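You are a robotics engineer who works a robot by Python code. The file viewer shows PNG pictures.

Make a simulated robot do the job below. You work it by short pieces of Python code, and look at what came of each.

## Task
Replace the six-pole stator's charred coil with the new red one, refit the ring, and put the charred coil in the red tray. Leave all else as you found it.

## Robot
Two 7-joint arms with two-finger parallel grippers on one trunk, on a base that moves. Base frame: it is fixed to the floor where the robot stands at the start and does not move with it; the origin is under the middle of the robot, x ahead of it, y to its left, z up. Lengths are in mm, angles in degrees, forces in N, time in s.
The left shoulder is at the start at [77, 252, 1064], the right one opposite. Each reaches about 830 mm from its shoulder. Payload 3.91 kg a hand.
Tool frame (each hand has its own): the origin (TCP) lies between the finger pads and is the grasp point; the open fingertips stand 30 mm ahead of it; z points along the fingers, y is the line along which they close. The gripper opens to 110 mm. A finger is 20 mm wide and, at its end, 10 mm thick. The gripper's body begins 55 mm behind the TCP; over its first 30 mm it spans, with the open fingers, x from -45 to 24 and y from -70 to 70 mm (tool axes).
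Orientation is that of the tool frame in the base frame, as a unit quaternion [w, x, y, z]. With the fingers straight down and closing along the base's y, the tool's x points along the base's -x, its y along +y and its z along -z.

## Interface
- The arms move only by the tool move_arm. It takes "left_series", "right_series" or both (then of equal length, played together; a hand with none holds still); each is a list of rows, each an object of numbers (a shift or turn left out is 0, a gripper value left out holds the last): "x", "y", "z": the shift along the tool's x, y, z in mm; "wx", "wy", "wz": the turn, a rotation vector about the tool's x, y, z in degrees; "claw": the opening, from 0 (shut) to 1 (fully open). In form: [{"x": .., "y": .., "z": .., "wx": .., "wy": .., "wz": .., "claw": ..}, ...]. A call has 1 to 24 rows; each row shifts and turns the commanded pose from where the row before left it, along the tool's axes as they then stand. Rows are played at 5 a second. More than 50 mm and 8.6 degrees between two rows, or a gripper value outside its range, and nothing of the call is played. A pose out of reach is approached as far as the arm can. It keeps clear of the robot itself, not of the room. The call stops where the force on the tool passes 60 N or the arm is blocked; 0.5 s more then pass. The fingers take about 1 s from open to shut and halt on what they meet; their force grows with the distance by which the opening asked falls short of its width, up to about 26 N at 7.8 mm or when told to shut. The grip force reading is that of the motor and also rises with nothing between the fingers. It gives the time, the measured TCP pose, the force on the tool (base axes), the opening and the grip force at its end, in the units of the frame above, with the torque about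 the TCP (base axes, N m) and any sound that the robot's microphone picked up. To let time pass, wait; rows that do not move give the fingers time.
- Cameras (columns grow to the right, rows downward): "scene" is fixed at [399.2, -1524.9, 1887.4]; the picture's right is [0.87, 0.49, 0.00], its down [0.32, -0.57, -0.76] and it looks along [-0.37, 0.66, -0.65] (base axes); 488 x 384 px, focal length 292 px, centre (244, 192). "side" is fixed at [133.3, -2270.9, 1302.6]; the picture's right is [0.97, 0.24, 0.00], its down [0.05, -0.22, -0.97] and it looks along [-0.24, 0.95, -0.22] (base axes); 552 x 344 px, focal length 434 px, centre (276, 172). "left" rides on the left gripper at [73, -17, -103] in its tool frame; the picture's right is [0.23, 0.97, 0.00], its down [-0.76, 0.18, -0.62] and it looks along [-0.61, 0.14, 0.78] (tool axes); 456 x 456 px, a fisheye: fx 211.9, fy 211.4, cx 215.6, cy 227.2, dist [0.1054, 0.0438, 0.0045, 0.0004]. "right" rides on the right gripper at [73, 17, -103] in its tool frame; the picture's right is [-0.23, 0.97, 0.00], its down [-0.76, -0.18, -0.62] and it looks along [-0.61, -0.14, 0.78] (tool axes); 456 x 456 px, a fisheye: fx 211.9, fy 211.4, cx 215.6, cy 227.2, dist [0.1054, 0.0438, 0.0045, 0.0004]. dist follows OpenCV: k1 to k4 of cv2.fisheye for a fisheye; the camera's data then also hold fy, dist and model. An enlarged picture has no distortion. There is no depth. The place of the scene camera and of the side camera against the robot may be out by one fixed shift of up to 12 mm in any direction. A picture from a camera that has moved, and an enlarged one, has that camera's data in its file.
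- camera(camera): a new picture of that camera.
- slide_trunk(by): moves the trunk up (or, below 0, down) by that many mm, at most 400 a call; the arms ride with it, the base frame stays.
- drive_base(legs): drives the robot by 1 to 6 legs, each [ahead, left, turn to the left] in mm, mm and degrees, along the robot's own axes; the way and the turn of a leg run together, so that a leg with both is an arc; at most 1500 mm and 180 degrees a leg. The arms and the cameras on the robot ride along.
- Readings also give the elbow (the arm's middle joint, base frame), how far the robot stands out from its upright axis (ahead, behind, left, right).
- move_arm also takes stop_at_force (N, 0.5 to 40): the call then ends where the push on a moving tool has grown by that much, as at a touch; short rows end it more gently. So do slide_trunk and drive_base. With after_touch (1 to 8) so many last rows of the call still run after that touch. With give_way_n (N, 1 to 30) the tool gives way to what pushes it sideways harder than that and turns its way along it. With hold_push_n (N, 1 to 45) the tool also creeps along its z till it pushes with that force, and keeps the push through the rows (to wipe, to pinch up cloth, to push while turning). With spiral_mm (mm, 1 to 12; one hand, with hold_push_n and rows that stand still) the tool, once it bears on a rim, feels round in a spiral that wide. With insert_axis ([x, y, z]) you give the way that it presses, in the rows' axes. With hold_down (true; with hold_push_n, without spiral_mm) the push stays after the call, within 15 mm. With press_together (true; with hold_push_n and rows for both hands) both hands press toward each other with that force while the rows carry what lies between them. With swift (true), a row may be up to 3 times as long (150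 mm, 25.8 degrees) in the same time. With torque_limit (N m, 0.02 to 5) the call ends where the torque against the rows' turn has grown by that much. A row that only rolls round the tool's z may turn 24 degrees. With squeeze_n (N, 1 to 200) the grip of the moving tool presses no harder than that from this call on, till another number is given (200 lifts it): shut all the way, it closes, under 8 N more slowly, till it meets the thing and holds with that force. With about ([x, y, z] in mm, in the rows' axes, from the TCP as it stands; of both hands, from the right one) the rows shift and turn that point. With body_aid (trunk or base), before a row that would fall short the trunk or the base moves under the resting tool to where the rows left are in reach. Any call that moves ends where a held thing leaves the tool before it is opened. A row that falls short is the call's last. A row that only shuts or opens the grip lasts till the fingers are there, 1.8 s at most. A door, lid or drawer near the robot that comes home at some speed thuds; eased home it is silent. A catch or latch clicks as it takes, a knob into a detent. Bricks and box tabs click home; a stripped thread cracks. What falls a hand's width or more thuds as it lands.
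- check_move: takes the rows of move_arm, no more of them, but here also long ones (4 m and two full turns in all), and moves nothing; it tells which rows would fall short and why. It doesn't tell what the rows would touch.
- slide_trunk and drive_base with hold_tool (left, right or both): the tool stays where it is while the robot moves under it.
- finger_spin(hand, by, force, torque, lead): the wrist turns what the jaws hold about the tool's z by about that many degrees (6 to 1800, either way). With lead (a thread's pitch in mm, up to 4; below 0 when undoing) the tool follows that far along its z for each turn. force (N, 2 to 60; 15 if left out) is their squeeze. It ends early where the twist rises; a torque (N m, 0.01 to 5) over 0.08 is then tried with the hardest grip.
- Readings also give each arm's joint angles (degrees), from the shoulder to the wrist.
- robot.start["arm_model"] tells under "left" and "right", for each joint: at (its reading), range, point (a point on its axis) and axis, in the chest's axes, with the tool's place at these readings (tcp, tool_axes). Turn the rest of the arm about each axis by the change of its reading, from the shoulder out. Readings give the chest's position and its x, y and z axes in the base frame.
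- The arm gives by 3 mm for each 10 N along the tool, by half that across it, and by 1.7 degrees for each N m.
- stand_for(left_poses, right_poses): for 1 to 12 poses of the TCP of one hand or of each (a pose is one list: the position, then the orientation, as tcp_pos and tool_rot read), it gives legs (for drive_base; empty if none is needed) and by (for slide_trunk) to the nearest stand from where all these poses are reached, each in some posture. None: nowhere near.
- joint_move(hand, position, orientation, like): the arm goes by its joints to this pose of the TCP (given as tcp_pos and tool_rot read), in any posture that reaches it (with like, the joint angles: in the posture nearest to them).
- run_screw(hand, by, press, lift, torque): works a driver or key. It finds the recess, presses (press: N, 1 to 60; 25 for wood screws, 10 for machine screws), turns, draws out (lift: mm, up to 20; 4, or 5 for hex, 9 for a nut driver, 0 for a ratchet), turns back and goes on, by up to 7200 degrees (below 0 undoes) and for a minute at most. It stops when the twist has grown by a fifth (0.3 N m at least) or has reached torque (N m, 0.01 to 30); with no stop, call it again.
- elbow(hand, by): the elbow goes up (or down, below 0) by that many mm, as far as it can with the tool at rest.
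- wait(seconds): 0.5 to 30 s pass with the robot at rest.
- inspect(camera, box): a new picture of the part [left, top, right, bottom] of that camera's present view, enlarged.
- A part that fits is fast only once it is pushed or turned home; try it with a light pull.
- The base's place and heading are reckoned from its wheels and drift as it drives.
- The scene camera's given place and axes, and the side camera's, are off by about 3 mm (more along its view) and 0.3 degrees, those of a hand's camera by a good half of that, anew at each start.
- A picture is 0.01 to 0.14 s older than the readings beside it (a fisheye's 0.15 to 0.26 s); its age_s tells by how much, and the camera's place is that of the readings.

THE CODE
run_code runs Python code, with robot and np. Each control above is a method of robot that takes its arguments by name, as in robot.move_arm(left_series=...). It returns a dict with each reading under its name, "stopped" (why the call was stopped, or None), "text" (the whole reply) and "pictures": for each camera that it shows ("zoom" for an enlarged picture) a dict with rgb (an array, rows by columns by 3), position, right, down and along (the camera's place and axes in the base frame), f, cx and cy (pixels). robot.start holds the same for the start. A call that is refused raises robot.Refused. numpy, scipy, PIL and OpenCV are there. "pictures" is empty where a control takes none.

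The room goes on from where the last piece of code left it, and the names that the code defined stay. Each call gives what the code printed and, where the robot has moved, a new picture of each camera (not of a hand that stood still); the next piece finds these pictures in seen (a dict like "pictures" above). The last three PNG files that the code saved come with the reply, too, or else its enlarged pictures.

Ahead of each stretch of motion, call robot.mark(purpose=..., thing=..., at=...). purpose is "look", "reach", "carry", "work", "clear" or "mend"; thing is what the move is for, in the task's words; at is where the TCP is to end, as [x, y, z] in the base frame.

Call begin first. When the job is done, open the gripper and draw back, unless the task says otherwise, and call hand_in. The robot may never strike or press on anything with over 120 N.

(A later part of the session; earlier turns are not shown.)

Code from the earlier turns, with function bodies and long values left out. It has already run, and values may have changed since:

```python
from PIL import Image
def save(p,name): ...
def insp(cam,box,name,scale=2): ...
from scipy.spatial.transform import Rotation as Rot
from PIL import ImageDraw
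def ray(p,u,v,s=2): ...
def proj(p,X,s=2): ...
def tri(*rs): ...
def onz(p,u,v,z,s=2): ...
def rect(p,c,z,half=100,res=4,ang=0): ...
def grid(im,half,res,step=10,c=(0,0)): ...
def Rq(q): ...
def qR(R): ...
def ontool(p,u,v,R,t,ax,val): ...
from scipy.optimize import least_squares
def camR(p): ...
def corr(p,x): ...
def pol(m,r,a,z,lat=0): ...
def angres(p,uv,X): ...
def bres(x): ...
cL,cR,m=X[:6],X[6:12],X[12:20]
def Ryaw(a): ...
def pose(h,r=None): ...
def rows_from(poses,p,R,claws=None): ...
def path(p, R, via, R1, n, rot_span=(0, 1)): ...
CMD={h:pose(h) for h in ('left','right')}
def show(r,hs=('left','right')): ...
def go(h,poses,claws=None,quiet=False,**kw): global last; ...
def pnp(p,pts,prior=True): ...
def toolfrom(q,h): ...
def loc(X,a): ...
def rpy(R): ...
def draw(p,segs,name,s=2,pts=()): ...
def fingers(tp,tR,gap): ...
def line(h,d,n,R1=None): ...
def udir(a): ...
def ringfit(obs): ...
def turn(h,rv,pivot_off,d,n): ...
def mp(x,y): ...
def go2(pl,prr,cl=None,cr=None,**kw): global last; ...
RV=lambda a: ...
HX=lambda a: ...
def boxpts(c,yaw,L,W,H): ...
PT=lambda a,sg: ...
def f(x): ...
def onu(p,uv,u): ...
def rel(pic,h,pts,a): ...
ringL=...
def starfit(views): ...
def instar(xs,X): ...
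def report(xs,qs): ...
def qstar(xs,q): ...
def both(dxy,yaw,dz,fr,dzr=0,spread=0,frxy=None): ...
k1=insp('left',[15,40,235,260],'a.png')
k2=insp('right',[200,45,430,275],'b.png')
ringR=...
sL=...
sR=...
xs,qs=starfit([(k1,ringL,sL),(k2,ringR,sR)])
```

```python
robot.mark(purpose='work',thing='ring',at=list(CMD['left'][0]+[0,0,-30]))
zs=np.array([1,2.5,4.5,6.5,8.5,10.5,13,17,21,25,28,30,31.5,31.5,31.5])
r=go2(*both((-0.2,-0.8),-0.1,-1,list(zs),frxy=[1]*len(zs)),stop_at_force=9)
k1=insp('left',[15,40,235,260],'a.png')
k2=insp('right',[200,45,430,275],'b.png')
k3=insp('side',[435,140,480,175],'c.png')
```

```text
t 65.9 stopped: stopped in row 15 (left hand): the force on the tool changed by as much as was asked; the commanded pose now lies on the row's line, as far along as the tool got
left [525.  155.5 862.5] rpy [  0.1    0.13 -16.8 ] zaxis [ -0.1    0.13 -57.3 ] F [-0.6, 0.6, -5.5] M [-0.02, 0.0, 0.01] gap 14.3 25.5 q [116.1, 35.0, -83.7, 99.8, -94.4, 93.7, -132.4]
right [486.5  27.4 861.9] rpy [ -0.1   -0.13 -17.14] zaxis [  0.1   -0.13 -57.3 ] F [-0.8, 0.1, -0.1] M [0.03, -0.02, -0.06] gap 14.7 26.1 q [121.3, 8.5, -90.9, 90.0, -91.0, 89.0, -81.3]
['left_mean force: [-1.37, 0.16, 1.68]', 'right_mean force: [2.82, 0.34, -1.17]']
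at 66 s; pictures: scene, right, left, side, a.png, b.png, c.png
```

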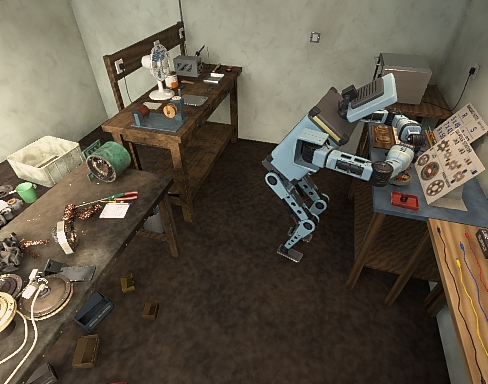

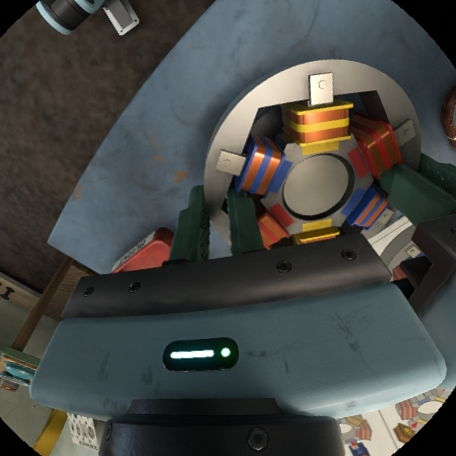

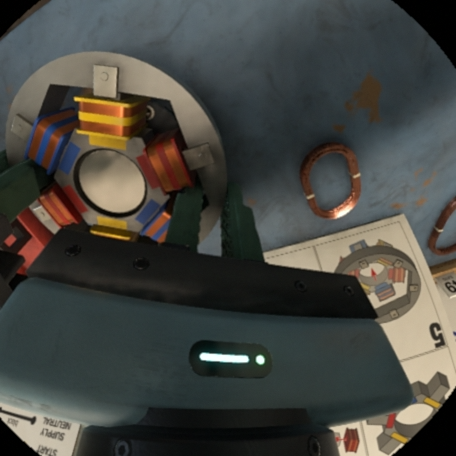

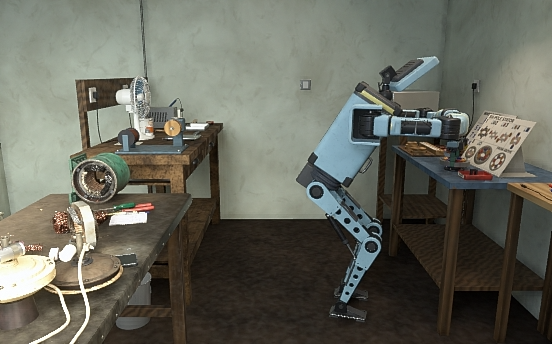

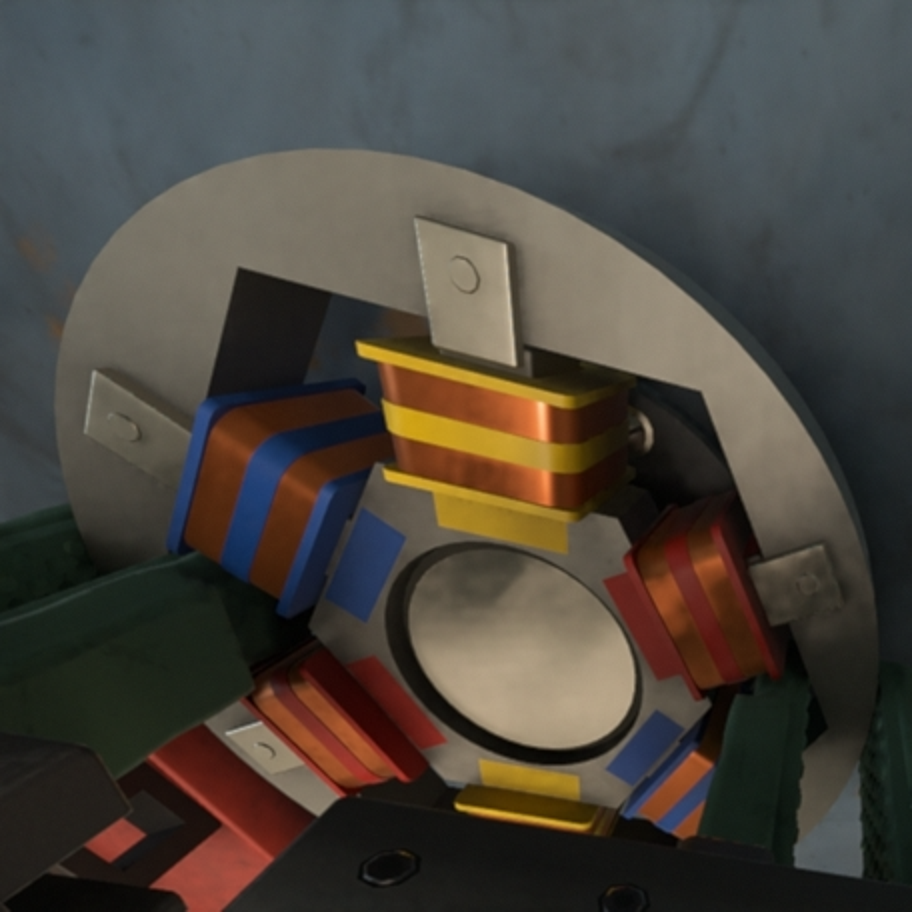

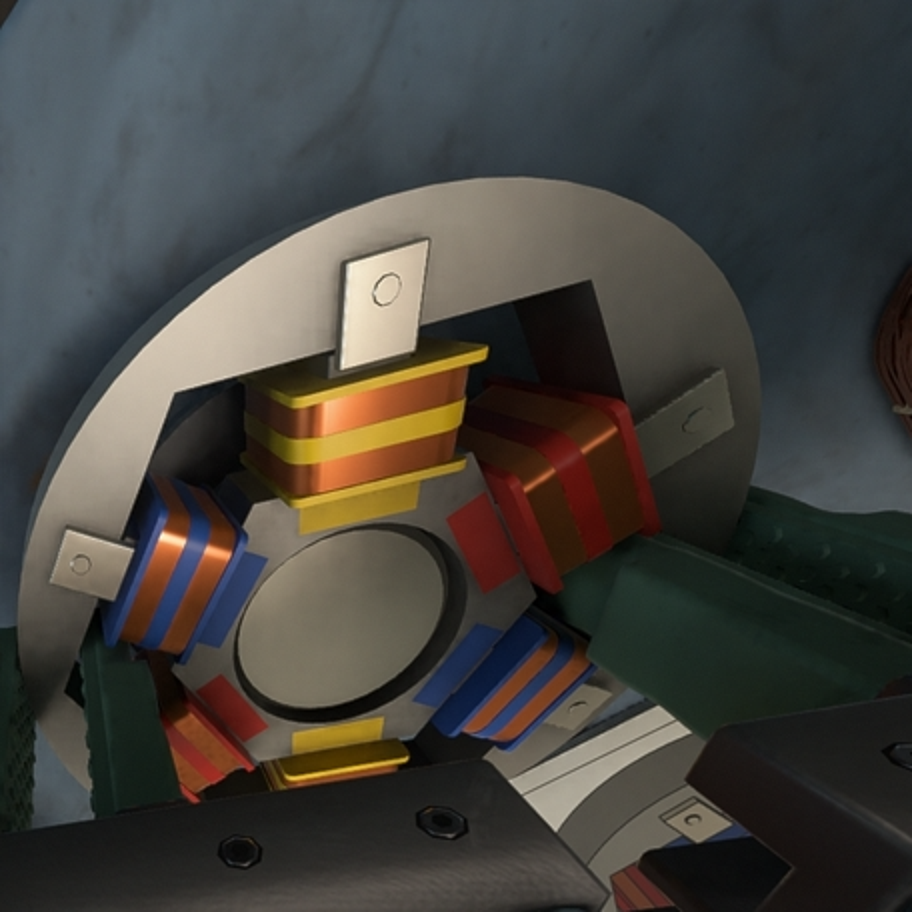

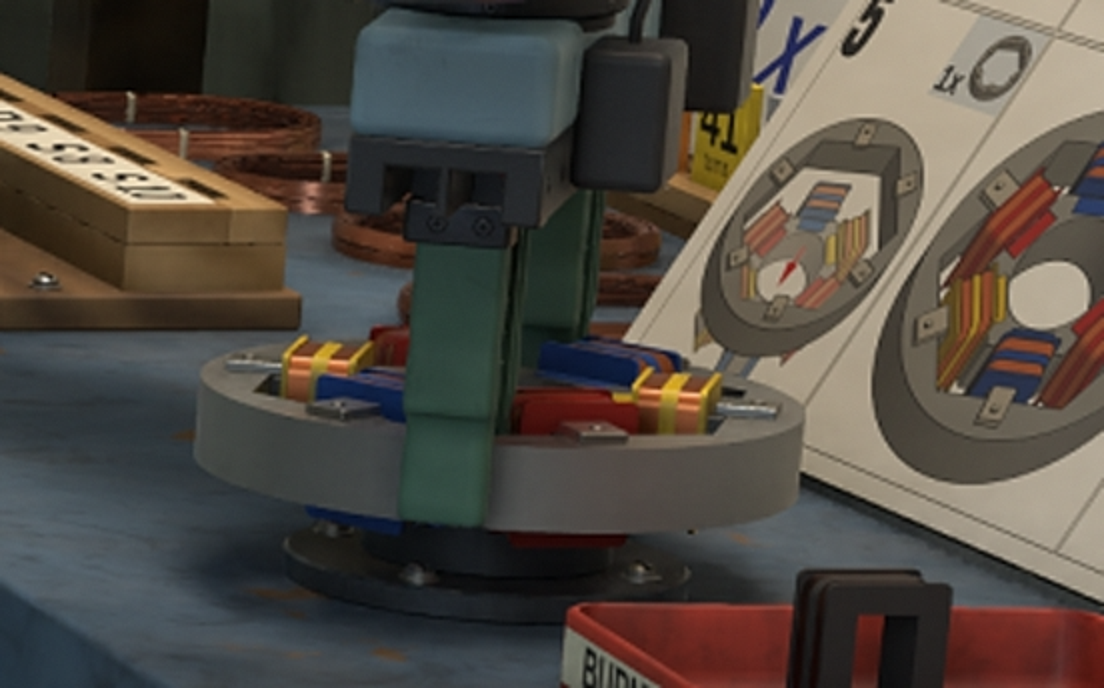

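```python
a=line('left',[0,0,-3.2],2); b=line('right',[0,0,-1.8],2)
r=go2(a+[a[-1]]*2,b+[b[-1]]*2)
k1=insp('left',[15,40,235,260],'a.png')
k2=insp('right',[200,45,430,275],'b.png')
```

```text
t 66.7 stopped: None
left [525.1 155.5 862.4] rpy [ -0.02   0.11 -16.68] zaxis [ -0.11   0.02 -57.3 ] F [0.8, 1.0, 1.5] M [-0.02, 0.03, -0.02] gap 14.3 26.1 q [116.0, 35.0, -83.7, 99.6, -94.4, 93.7, -132.5]
right [486.5  27.4 861.9] rpy [ -0.1   -0.13 -17.14] zaxis [  0.1   -0.13 -57.3 ] F [-0.3, -0.5, 4.1] M [-0.05, 0.0, -0.02] gap 14.7 25.9 q [121.3, 8.5, -90.9, 89.8, -91.0, 89.0, -81.4]
['left_mean force: [0.09, 0.73, 1.55]', 'right_mean force: [0.27, -0.76, 4.21]']
at 67 s; pictures: scene, side, a.png, b.png
```

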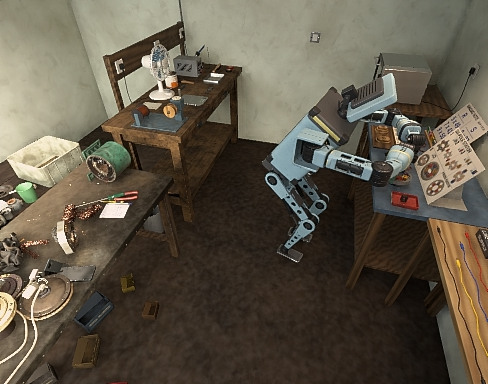

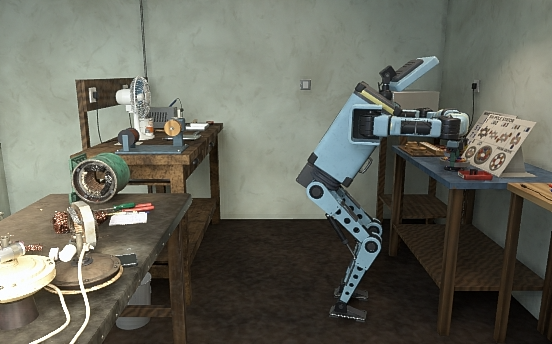

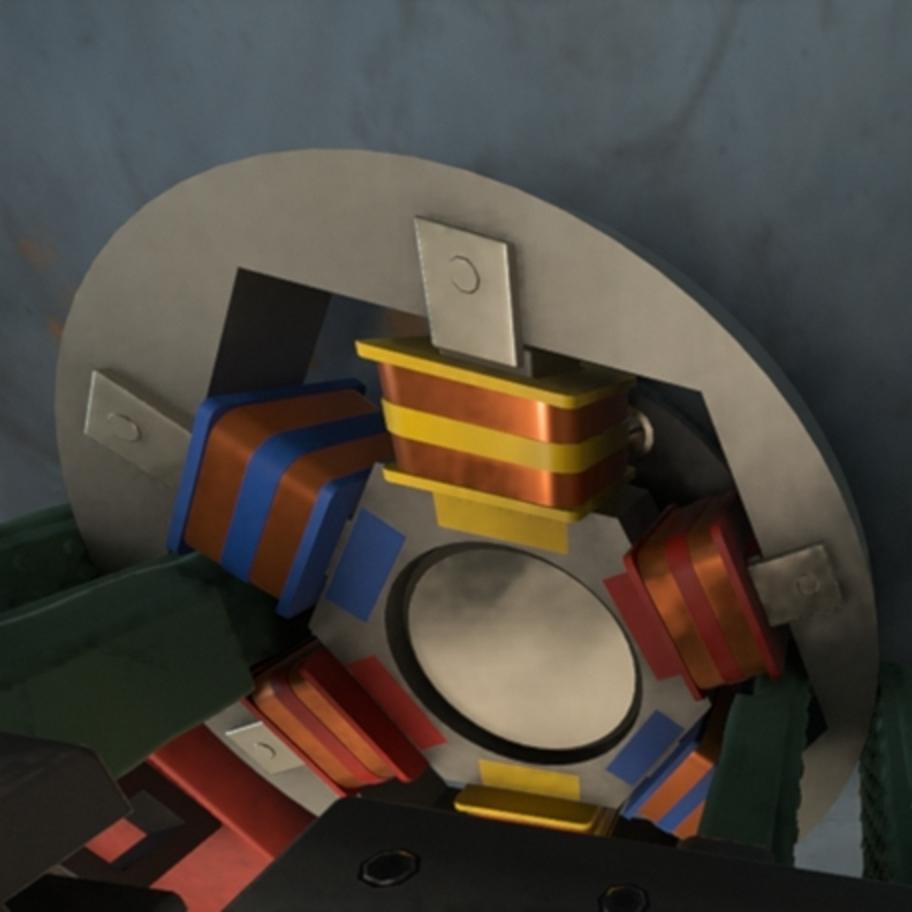

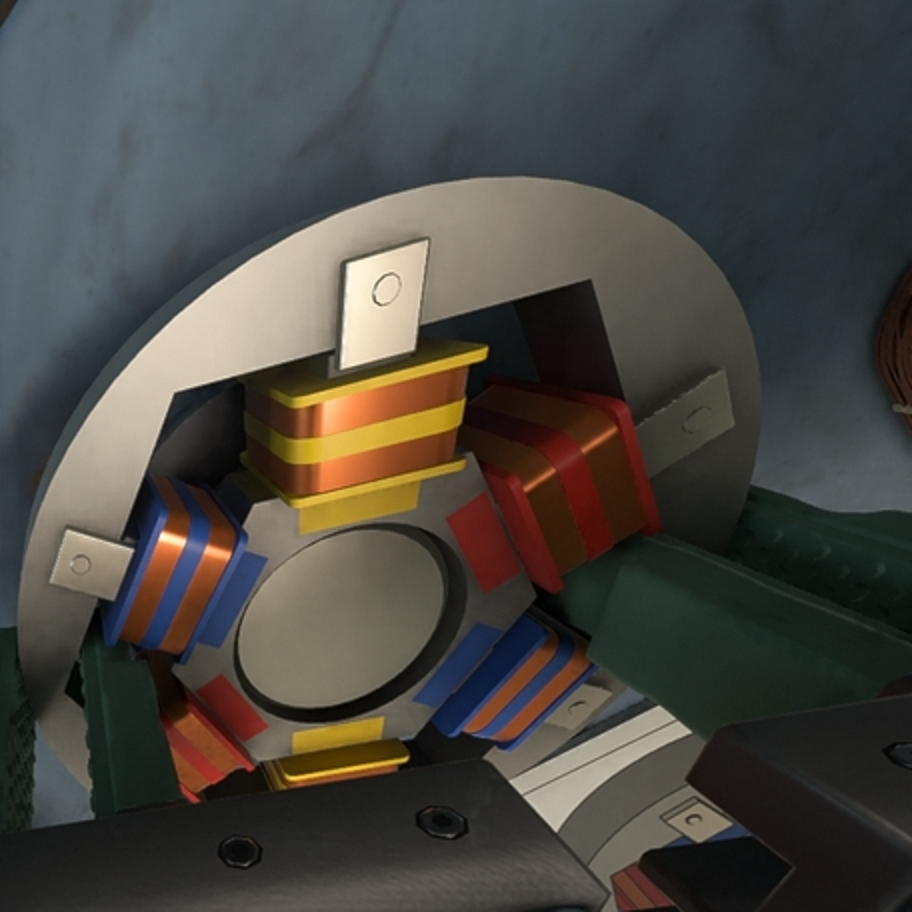

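```python
ringR=[((386,288),RV(-120)),((697,420),RV(180)),((576,709),RV(120)),((80,565),RV(-60)),((174,393),HX(-90)),((592,279),HX(-150)),((64,694),HX(-30))]
sL=[((438,526),-120,1),((568,555),-120,-1),((603,581),180,1),((658,682),180,-1),((657,711),120,1),((607,770),120,-1),((578,777),60,1),((480,759),60,-1),((446,741),0,1),((374,656),0,-1),((366,622),-60,1),((406,537),-60,-1)]
sR=[((301,535),-120,1),((417,509),-120,-1),((446,517),180,1),((482,594),180,-1),((476,624),120,1),((414,702),120,-1),((384,717),60,1),((293,732),60,-1),((267,727),0,1),((222,674),0,-1),((221,646),-60,1),((267,558),-60,-1)]
xs,qs=starfit([(k1,ringL,sL),(k2,ringR,sR)]); report(xs,qs)
if abs(xs[2])<1:
    robot.mark(purpose='clear',thing='ring',at=list(CMD['left'][0]+[0,0,42]))
    PS={}
    for h,sg,z0 in (('left',1,0.6),('right',-1,1.5)):
        p,R=CMD[h]; o=udir(150)*sg
        PS[h]=[(p+o*0.9+[0,0,z0],R),(p+o*1.4+[0,0,z0],R),(p+o*1.4+[0,0,z0],R)]+[(p+o*1.4+[0,0,z0+z],R) for z in (3,8,13,18,23,28,33,38)]
    r=go2(PS['left'],PS['right'],[None,18.2/110]+[None]*9,[None,18.5/110]+[None]*9,stop_at_force=9)
k1=insp('left',[25,45,235,255],'a.png')
k2=insp('right',[200,50,405,255],'b.png')
k3=insp('side',[435,140,480,175],'c.png')
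```

```text
star in ring frame [ 0.08  0.26  0.45  0.04  0.04 -0.12 25.92 10.81] sd [0.11 0.08 0.17 0.24 0.26 0.11 0.06 0.05] rms 0.8977909846705293
ring bottom centre over star [ -0.06  -0.28 -20.75]
left tip in star [ 66.16   0.71 -18.42] corner [ 64.59   0.12 -20.79]
right tip in star [ 66.55  -0.93 -18.92] corner [ 65.15   0.16 -20.72]
t 69.7 stopped: None
left [525.6 155.5 897.4] rpy [  0.     0.   -16.68] zaxis [  0.    0.  -57.3] F [0.6, 0.4, 1.0] M [-0.01, 0.04, 0.04] gap 18.4 0.0 q [119.1, 34.9, -81.5, 99.5, -91.4, 97.1, -132.3]
right [485.7  26.1 899.3] rpy [ -0.1   -0.13 -17.14] zaxis [  0.1   -0.13 -57.3 ] F [0.7, -0.2, -0.2] M [0.01, -0.01, 0.0] gap 18.2 0.0 q [124.4, 8.7, -88.2, 90.1, -88.0, 92.2, -81.3]
[]
at 70 s; pictures: scene, right, left, side, a.png, b.png, c.png
```

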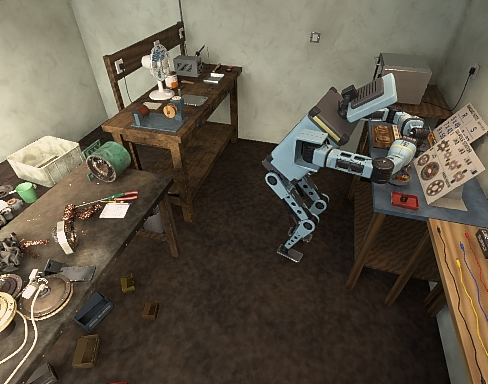

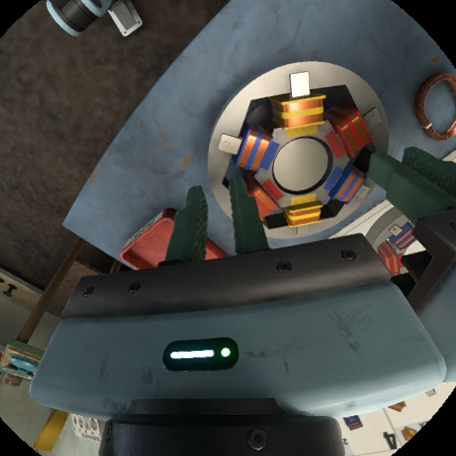

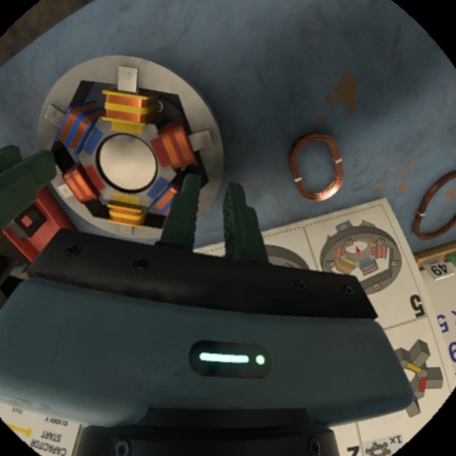

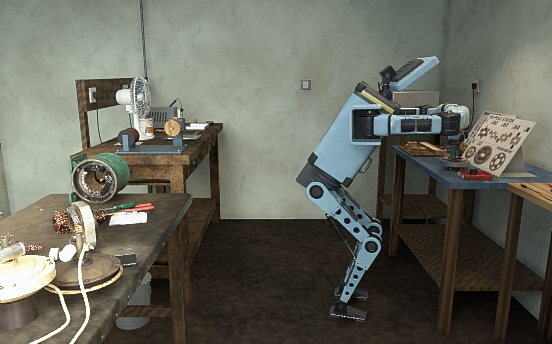

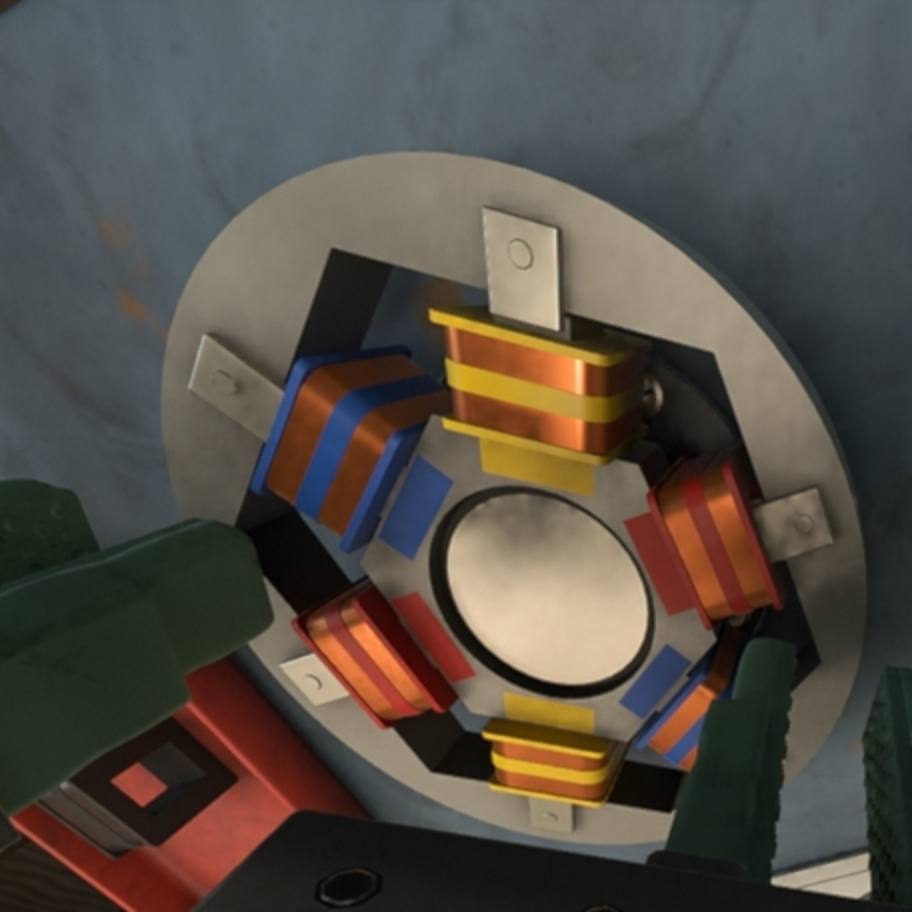

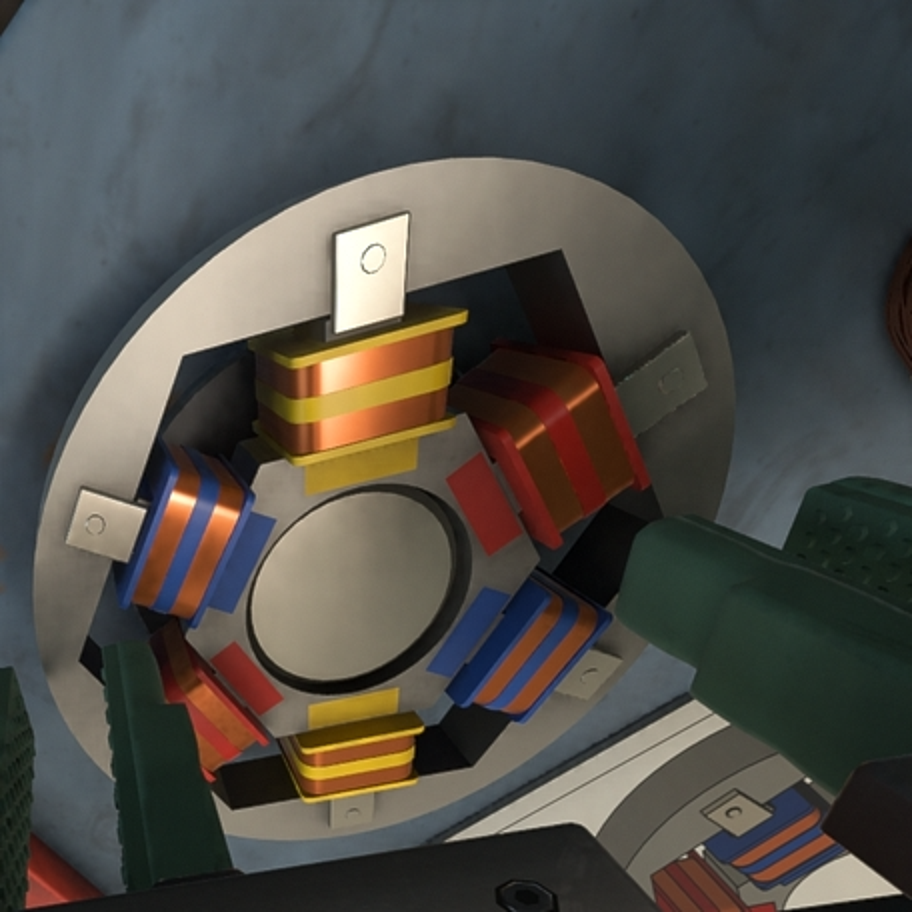

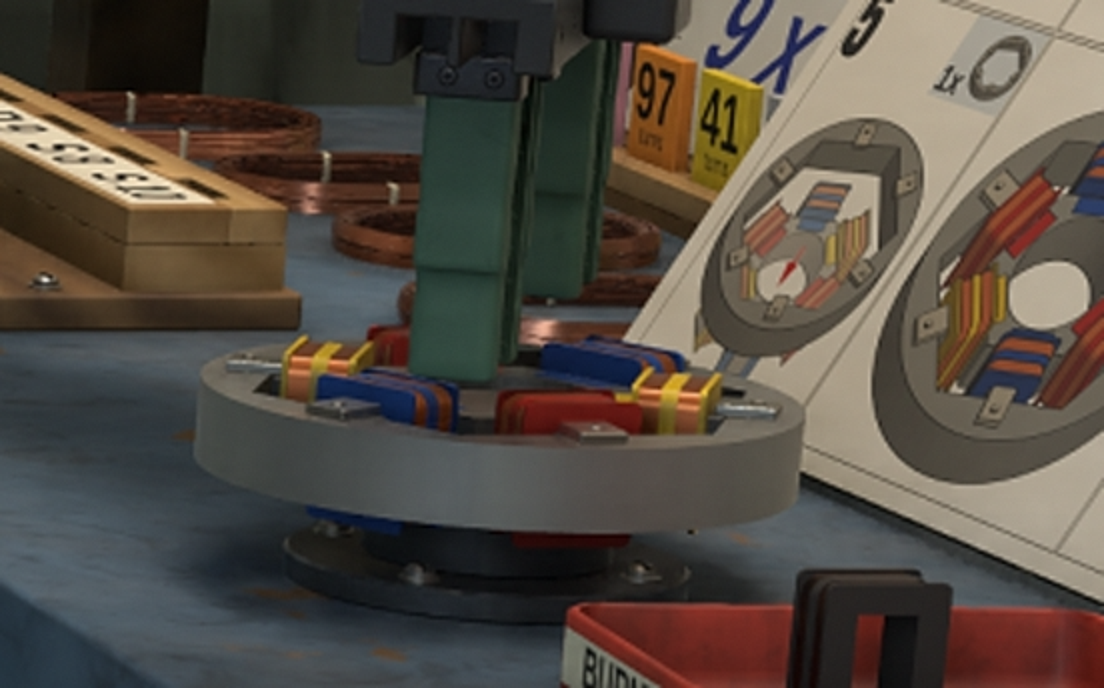

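```python
rL=[((520,254),RV(-120)),((804,523),RV(180)),((551,817),RV(60)),((313,683),RV(0)),((225,381),RV(-60)),((332,247),HX(-90)),((714,353),HX(-150)),((822,662),HX(150)),((432,771),HX(30))]
rR=[((373,258),RV(-120)),((671,381),RV(180)),((590,675),RV(120)),((353,814),RV(60)),((95,524),RV(-60)),((184,355),HX(-90)),((561,249),HX(-150)),((472,768),HX(90)),((232,810),HX(30)),((79,661),HX(-30))]
sL=[((483,470),-120,1),((594,496),-120,-1),((623,522),180,1),((671,616),180,-1),((666,645),120,1),((620,701),120,-1),((594,710),60,1),((505,693),60,-1),((476,676),0,1),((417,591),0,-1),((412,559),-60,1),((454,481),-60,-1)]
sR=[((306,495),-120,1),((416,470),-120,-1),((446,478),180,1),((489,556),180,-1),((484,587),120,1),((427,670),120,-1),((398,688),60,1),((310,704),60,-1),((283,699),0,1),((234,640),0,-1),((232,613),-60,1),((277,520),-60,-1)]
xs,qs=starfit([(k1,rL,sL),(k2,rR,sR)])
a=rect(qstar(xs,qs[0]),m[:2],m[3]+7.0,60,8,m[2]+60); b=rect(qstar(xs,qs[1]),m[:2],m[3]+7.0,60,8,m[2]+60)
for im,n in ((a,'a.png'),(b,'b.png')):
    im=Image.fromarray(im); dd=ImageDraw.Draw(im)
    for k in range(6):
        t=np.radians(60*k); pts=[]
        for u,v in [(34,-14.6),(52,-14.6),(52,14.6),(34,14.6),(34,-14.6)]:
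            X=u*np.cos(t)-v*np.sin(t); Y=u*np.sin(t)+v*np.cos(t); pts.append(((60-Y)*8,(60-X)*8))
        dd.line(pts,fill=(0,255,255))
    im.save(n)
```

```text
star in ring frame [ 0.02  0.12  0.55  0.1   0.03 -0.02 25.96 10.83] sd [0.11 0.07 0.19 0.31 0.31 0.11 0.06 0.05] rms 0.7260244544538703
at 70 s; pictures: a.png, b.png
```

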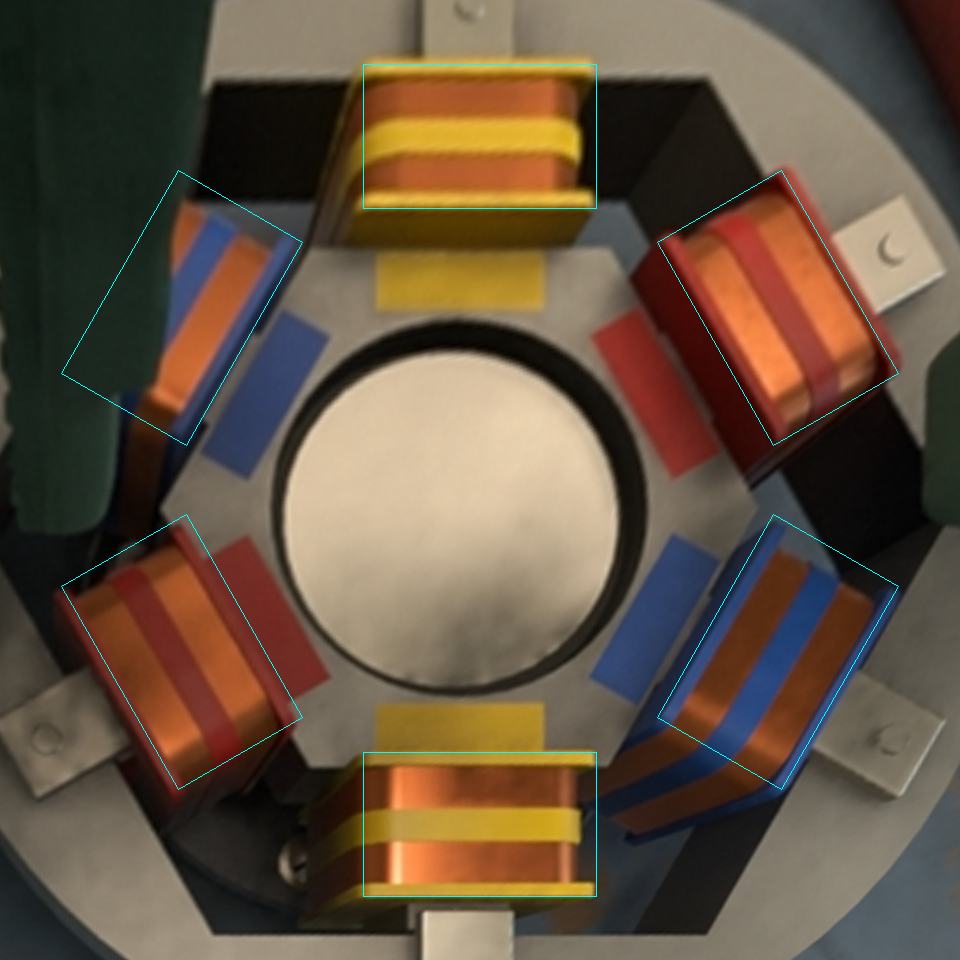

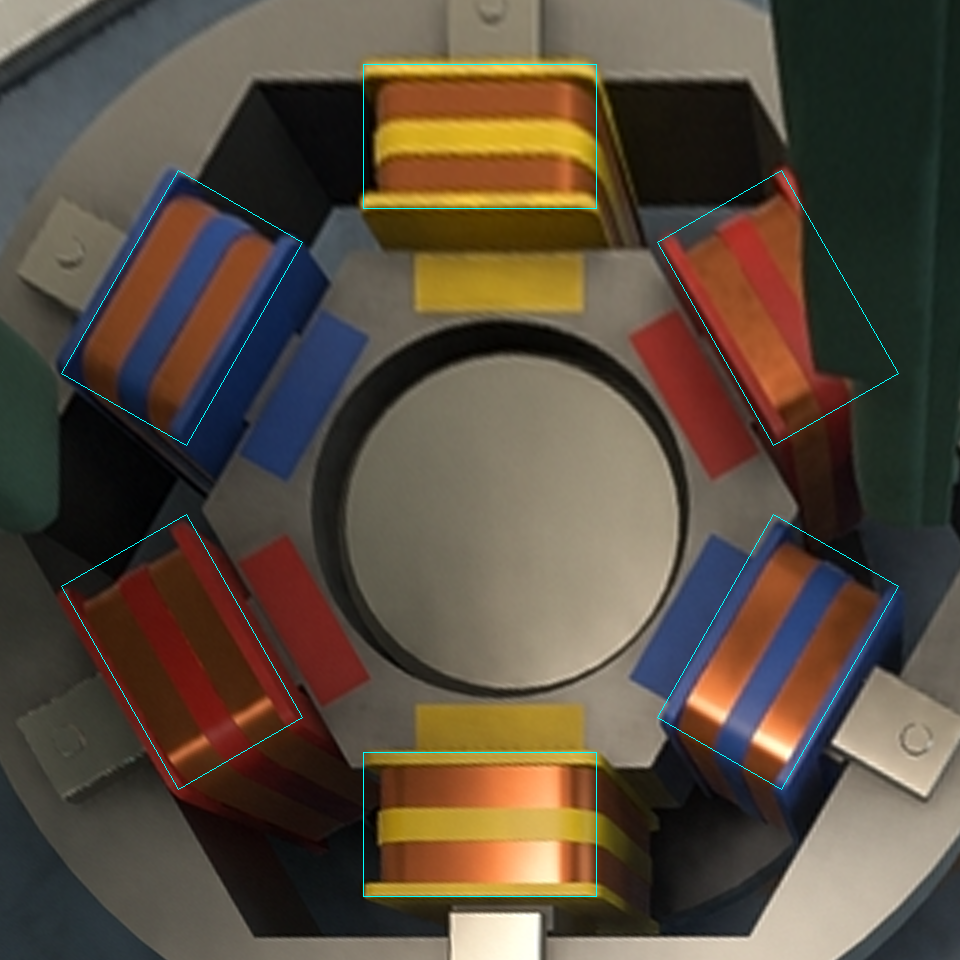

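```python
el=np.array([490,255,990.]); er=np.array([420,-115,995.])
robot.mark(purpose='clear',thing='ring',at=list(el))
pL_,pR_=CMD['left'][0],CMD['right'][0]
psl=path(pL_,CMD['left'][1],[pL_+[0,12,55],el],Ryaw(-5),8)
psr=path(pR_,CMD['right'][1],[pR_+[0,-12,55],er],Ryaw(-5),8)
c=[None,None,0.35,0.6,0.85,1,None,None]
r=go2(psl,psr,c,c)
k1=insp('left',[15,40,175,200],'a.png')
k2=insp('right',[215,95,425,265],'b.png')
k3=insp('side',[420,135,500,190],'c.png')
```

```text
t 71.8 stopped: None
left [489.  253.8 990. ] rpy [-0.11 -0.12 -4.93] zaxis [  0.11  -0.12 -57.3 ] F [-0.4, 0.3, -0.5] M [0.0, 0.0, -0.02] gap 109.9 0.1 q [128.5, 50.6, -77.8, 107.3, -80.8, 104.9, -126.5]
right [ 419.5 -115.   994.1] rpy [ 0.12 -0.11 -5.27] zaxis [  0.12   0.11 -57.3 ] F [-0.4, -0.8, -0.4] M [0.02, -0.02, 0.01] gap 109.8 0.0 q [131.6, 33.6, -78.6, 116.7, -75.4, 100.9, -89.5]
[]
at 72 s; pictures: scene, right, left, side, a.png, b.png, c.png
```

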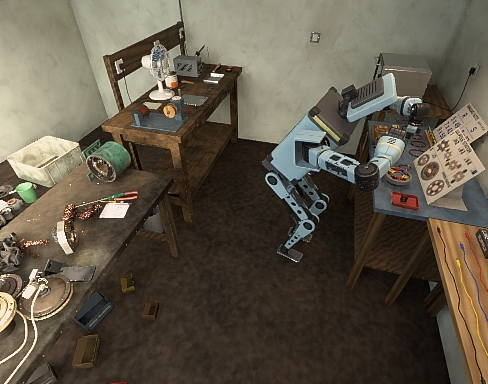

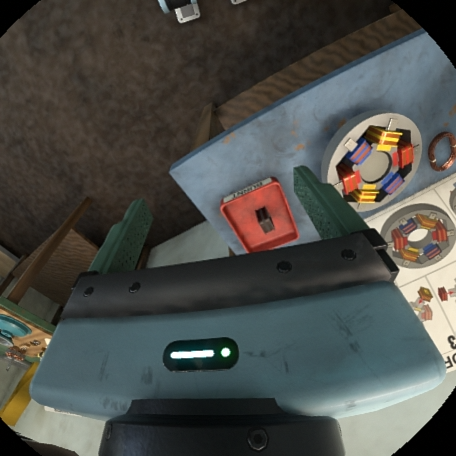

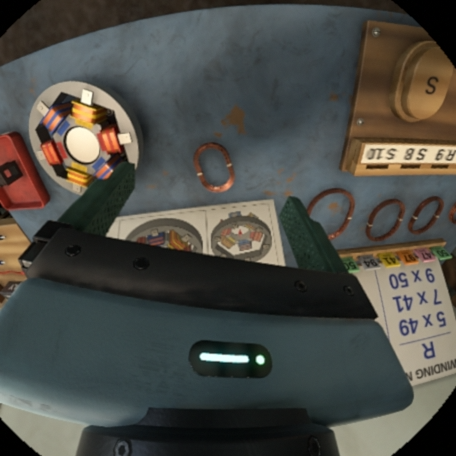

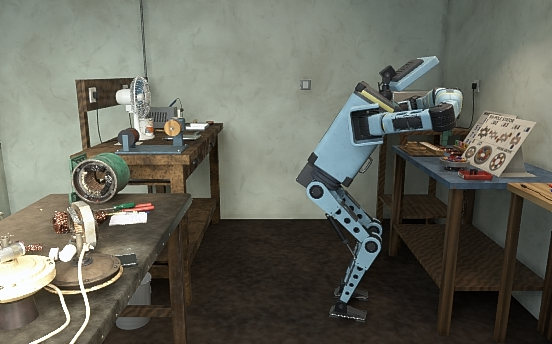

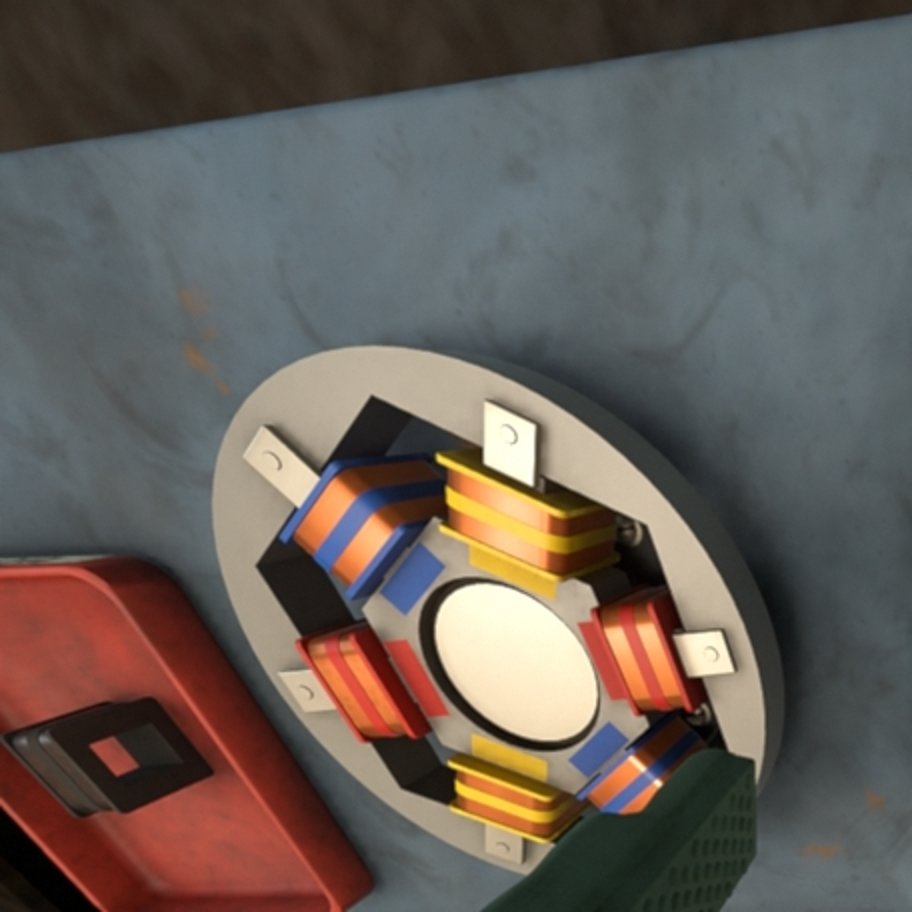

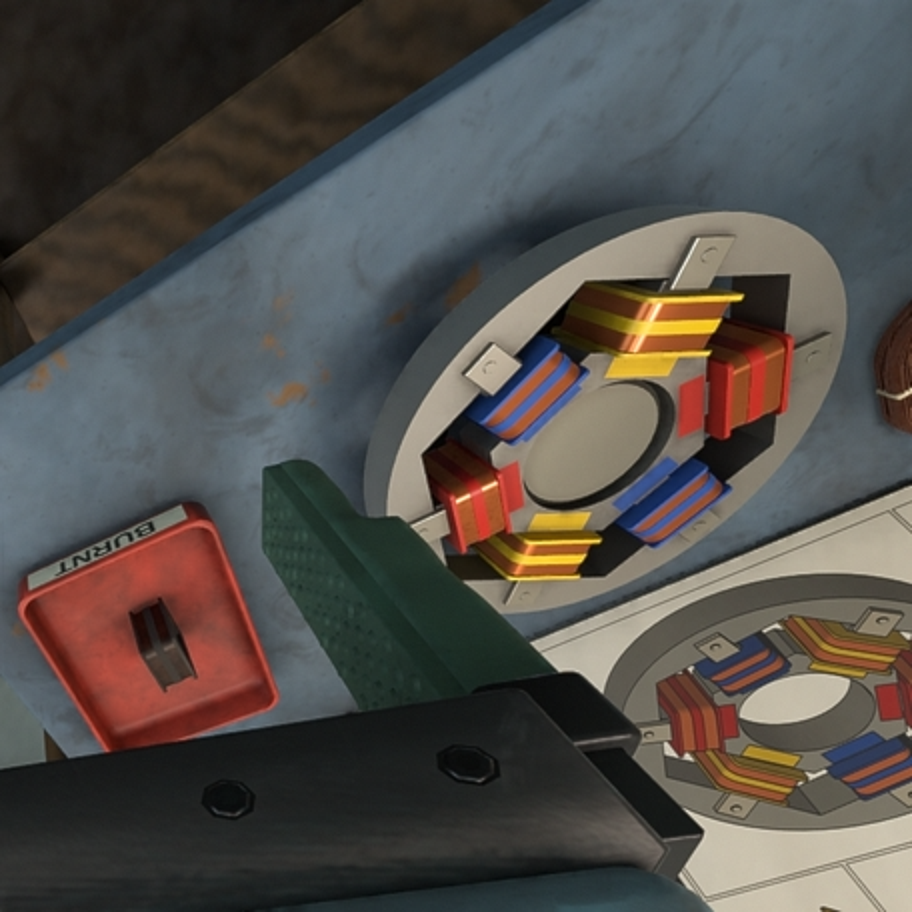

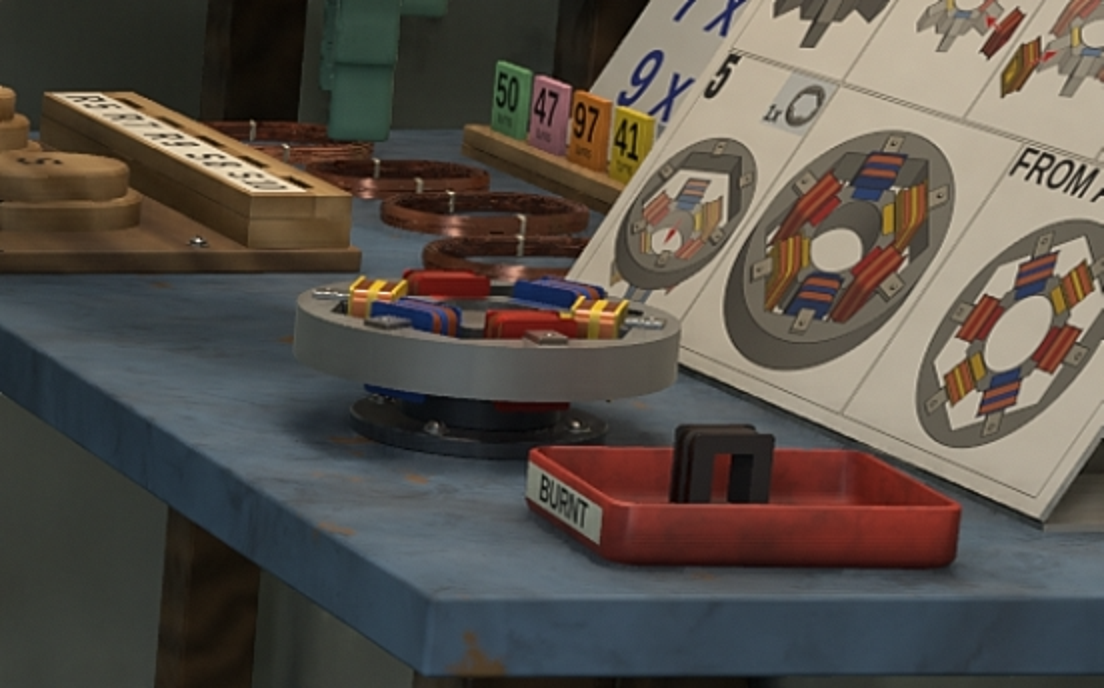

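Request:
hand_in()

```text
Handed in.
```

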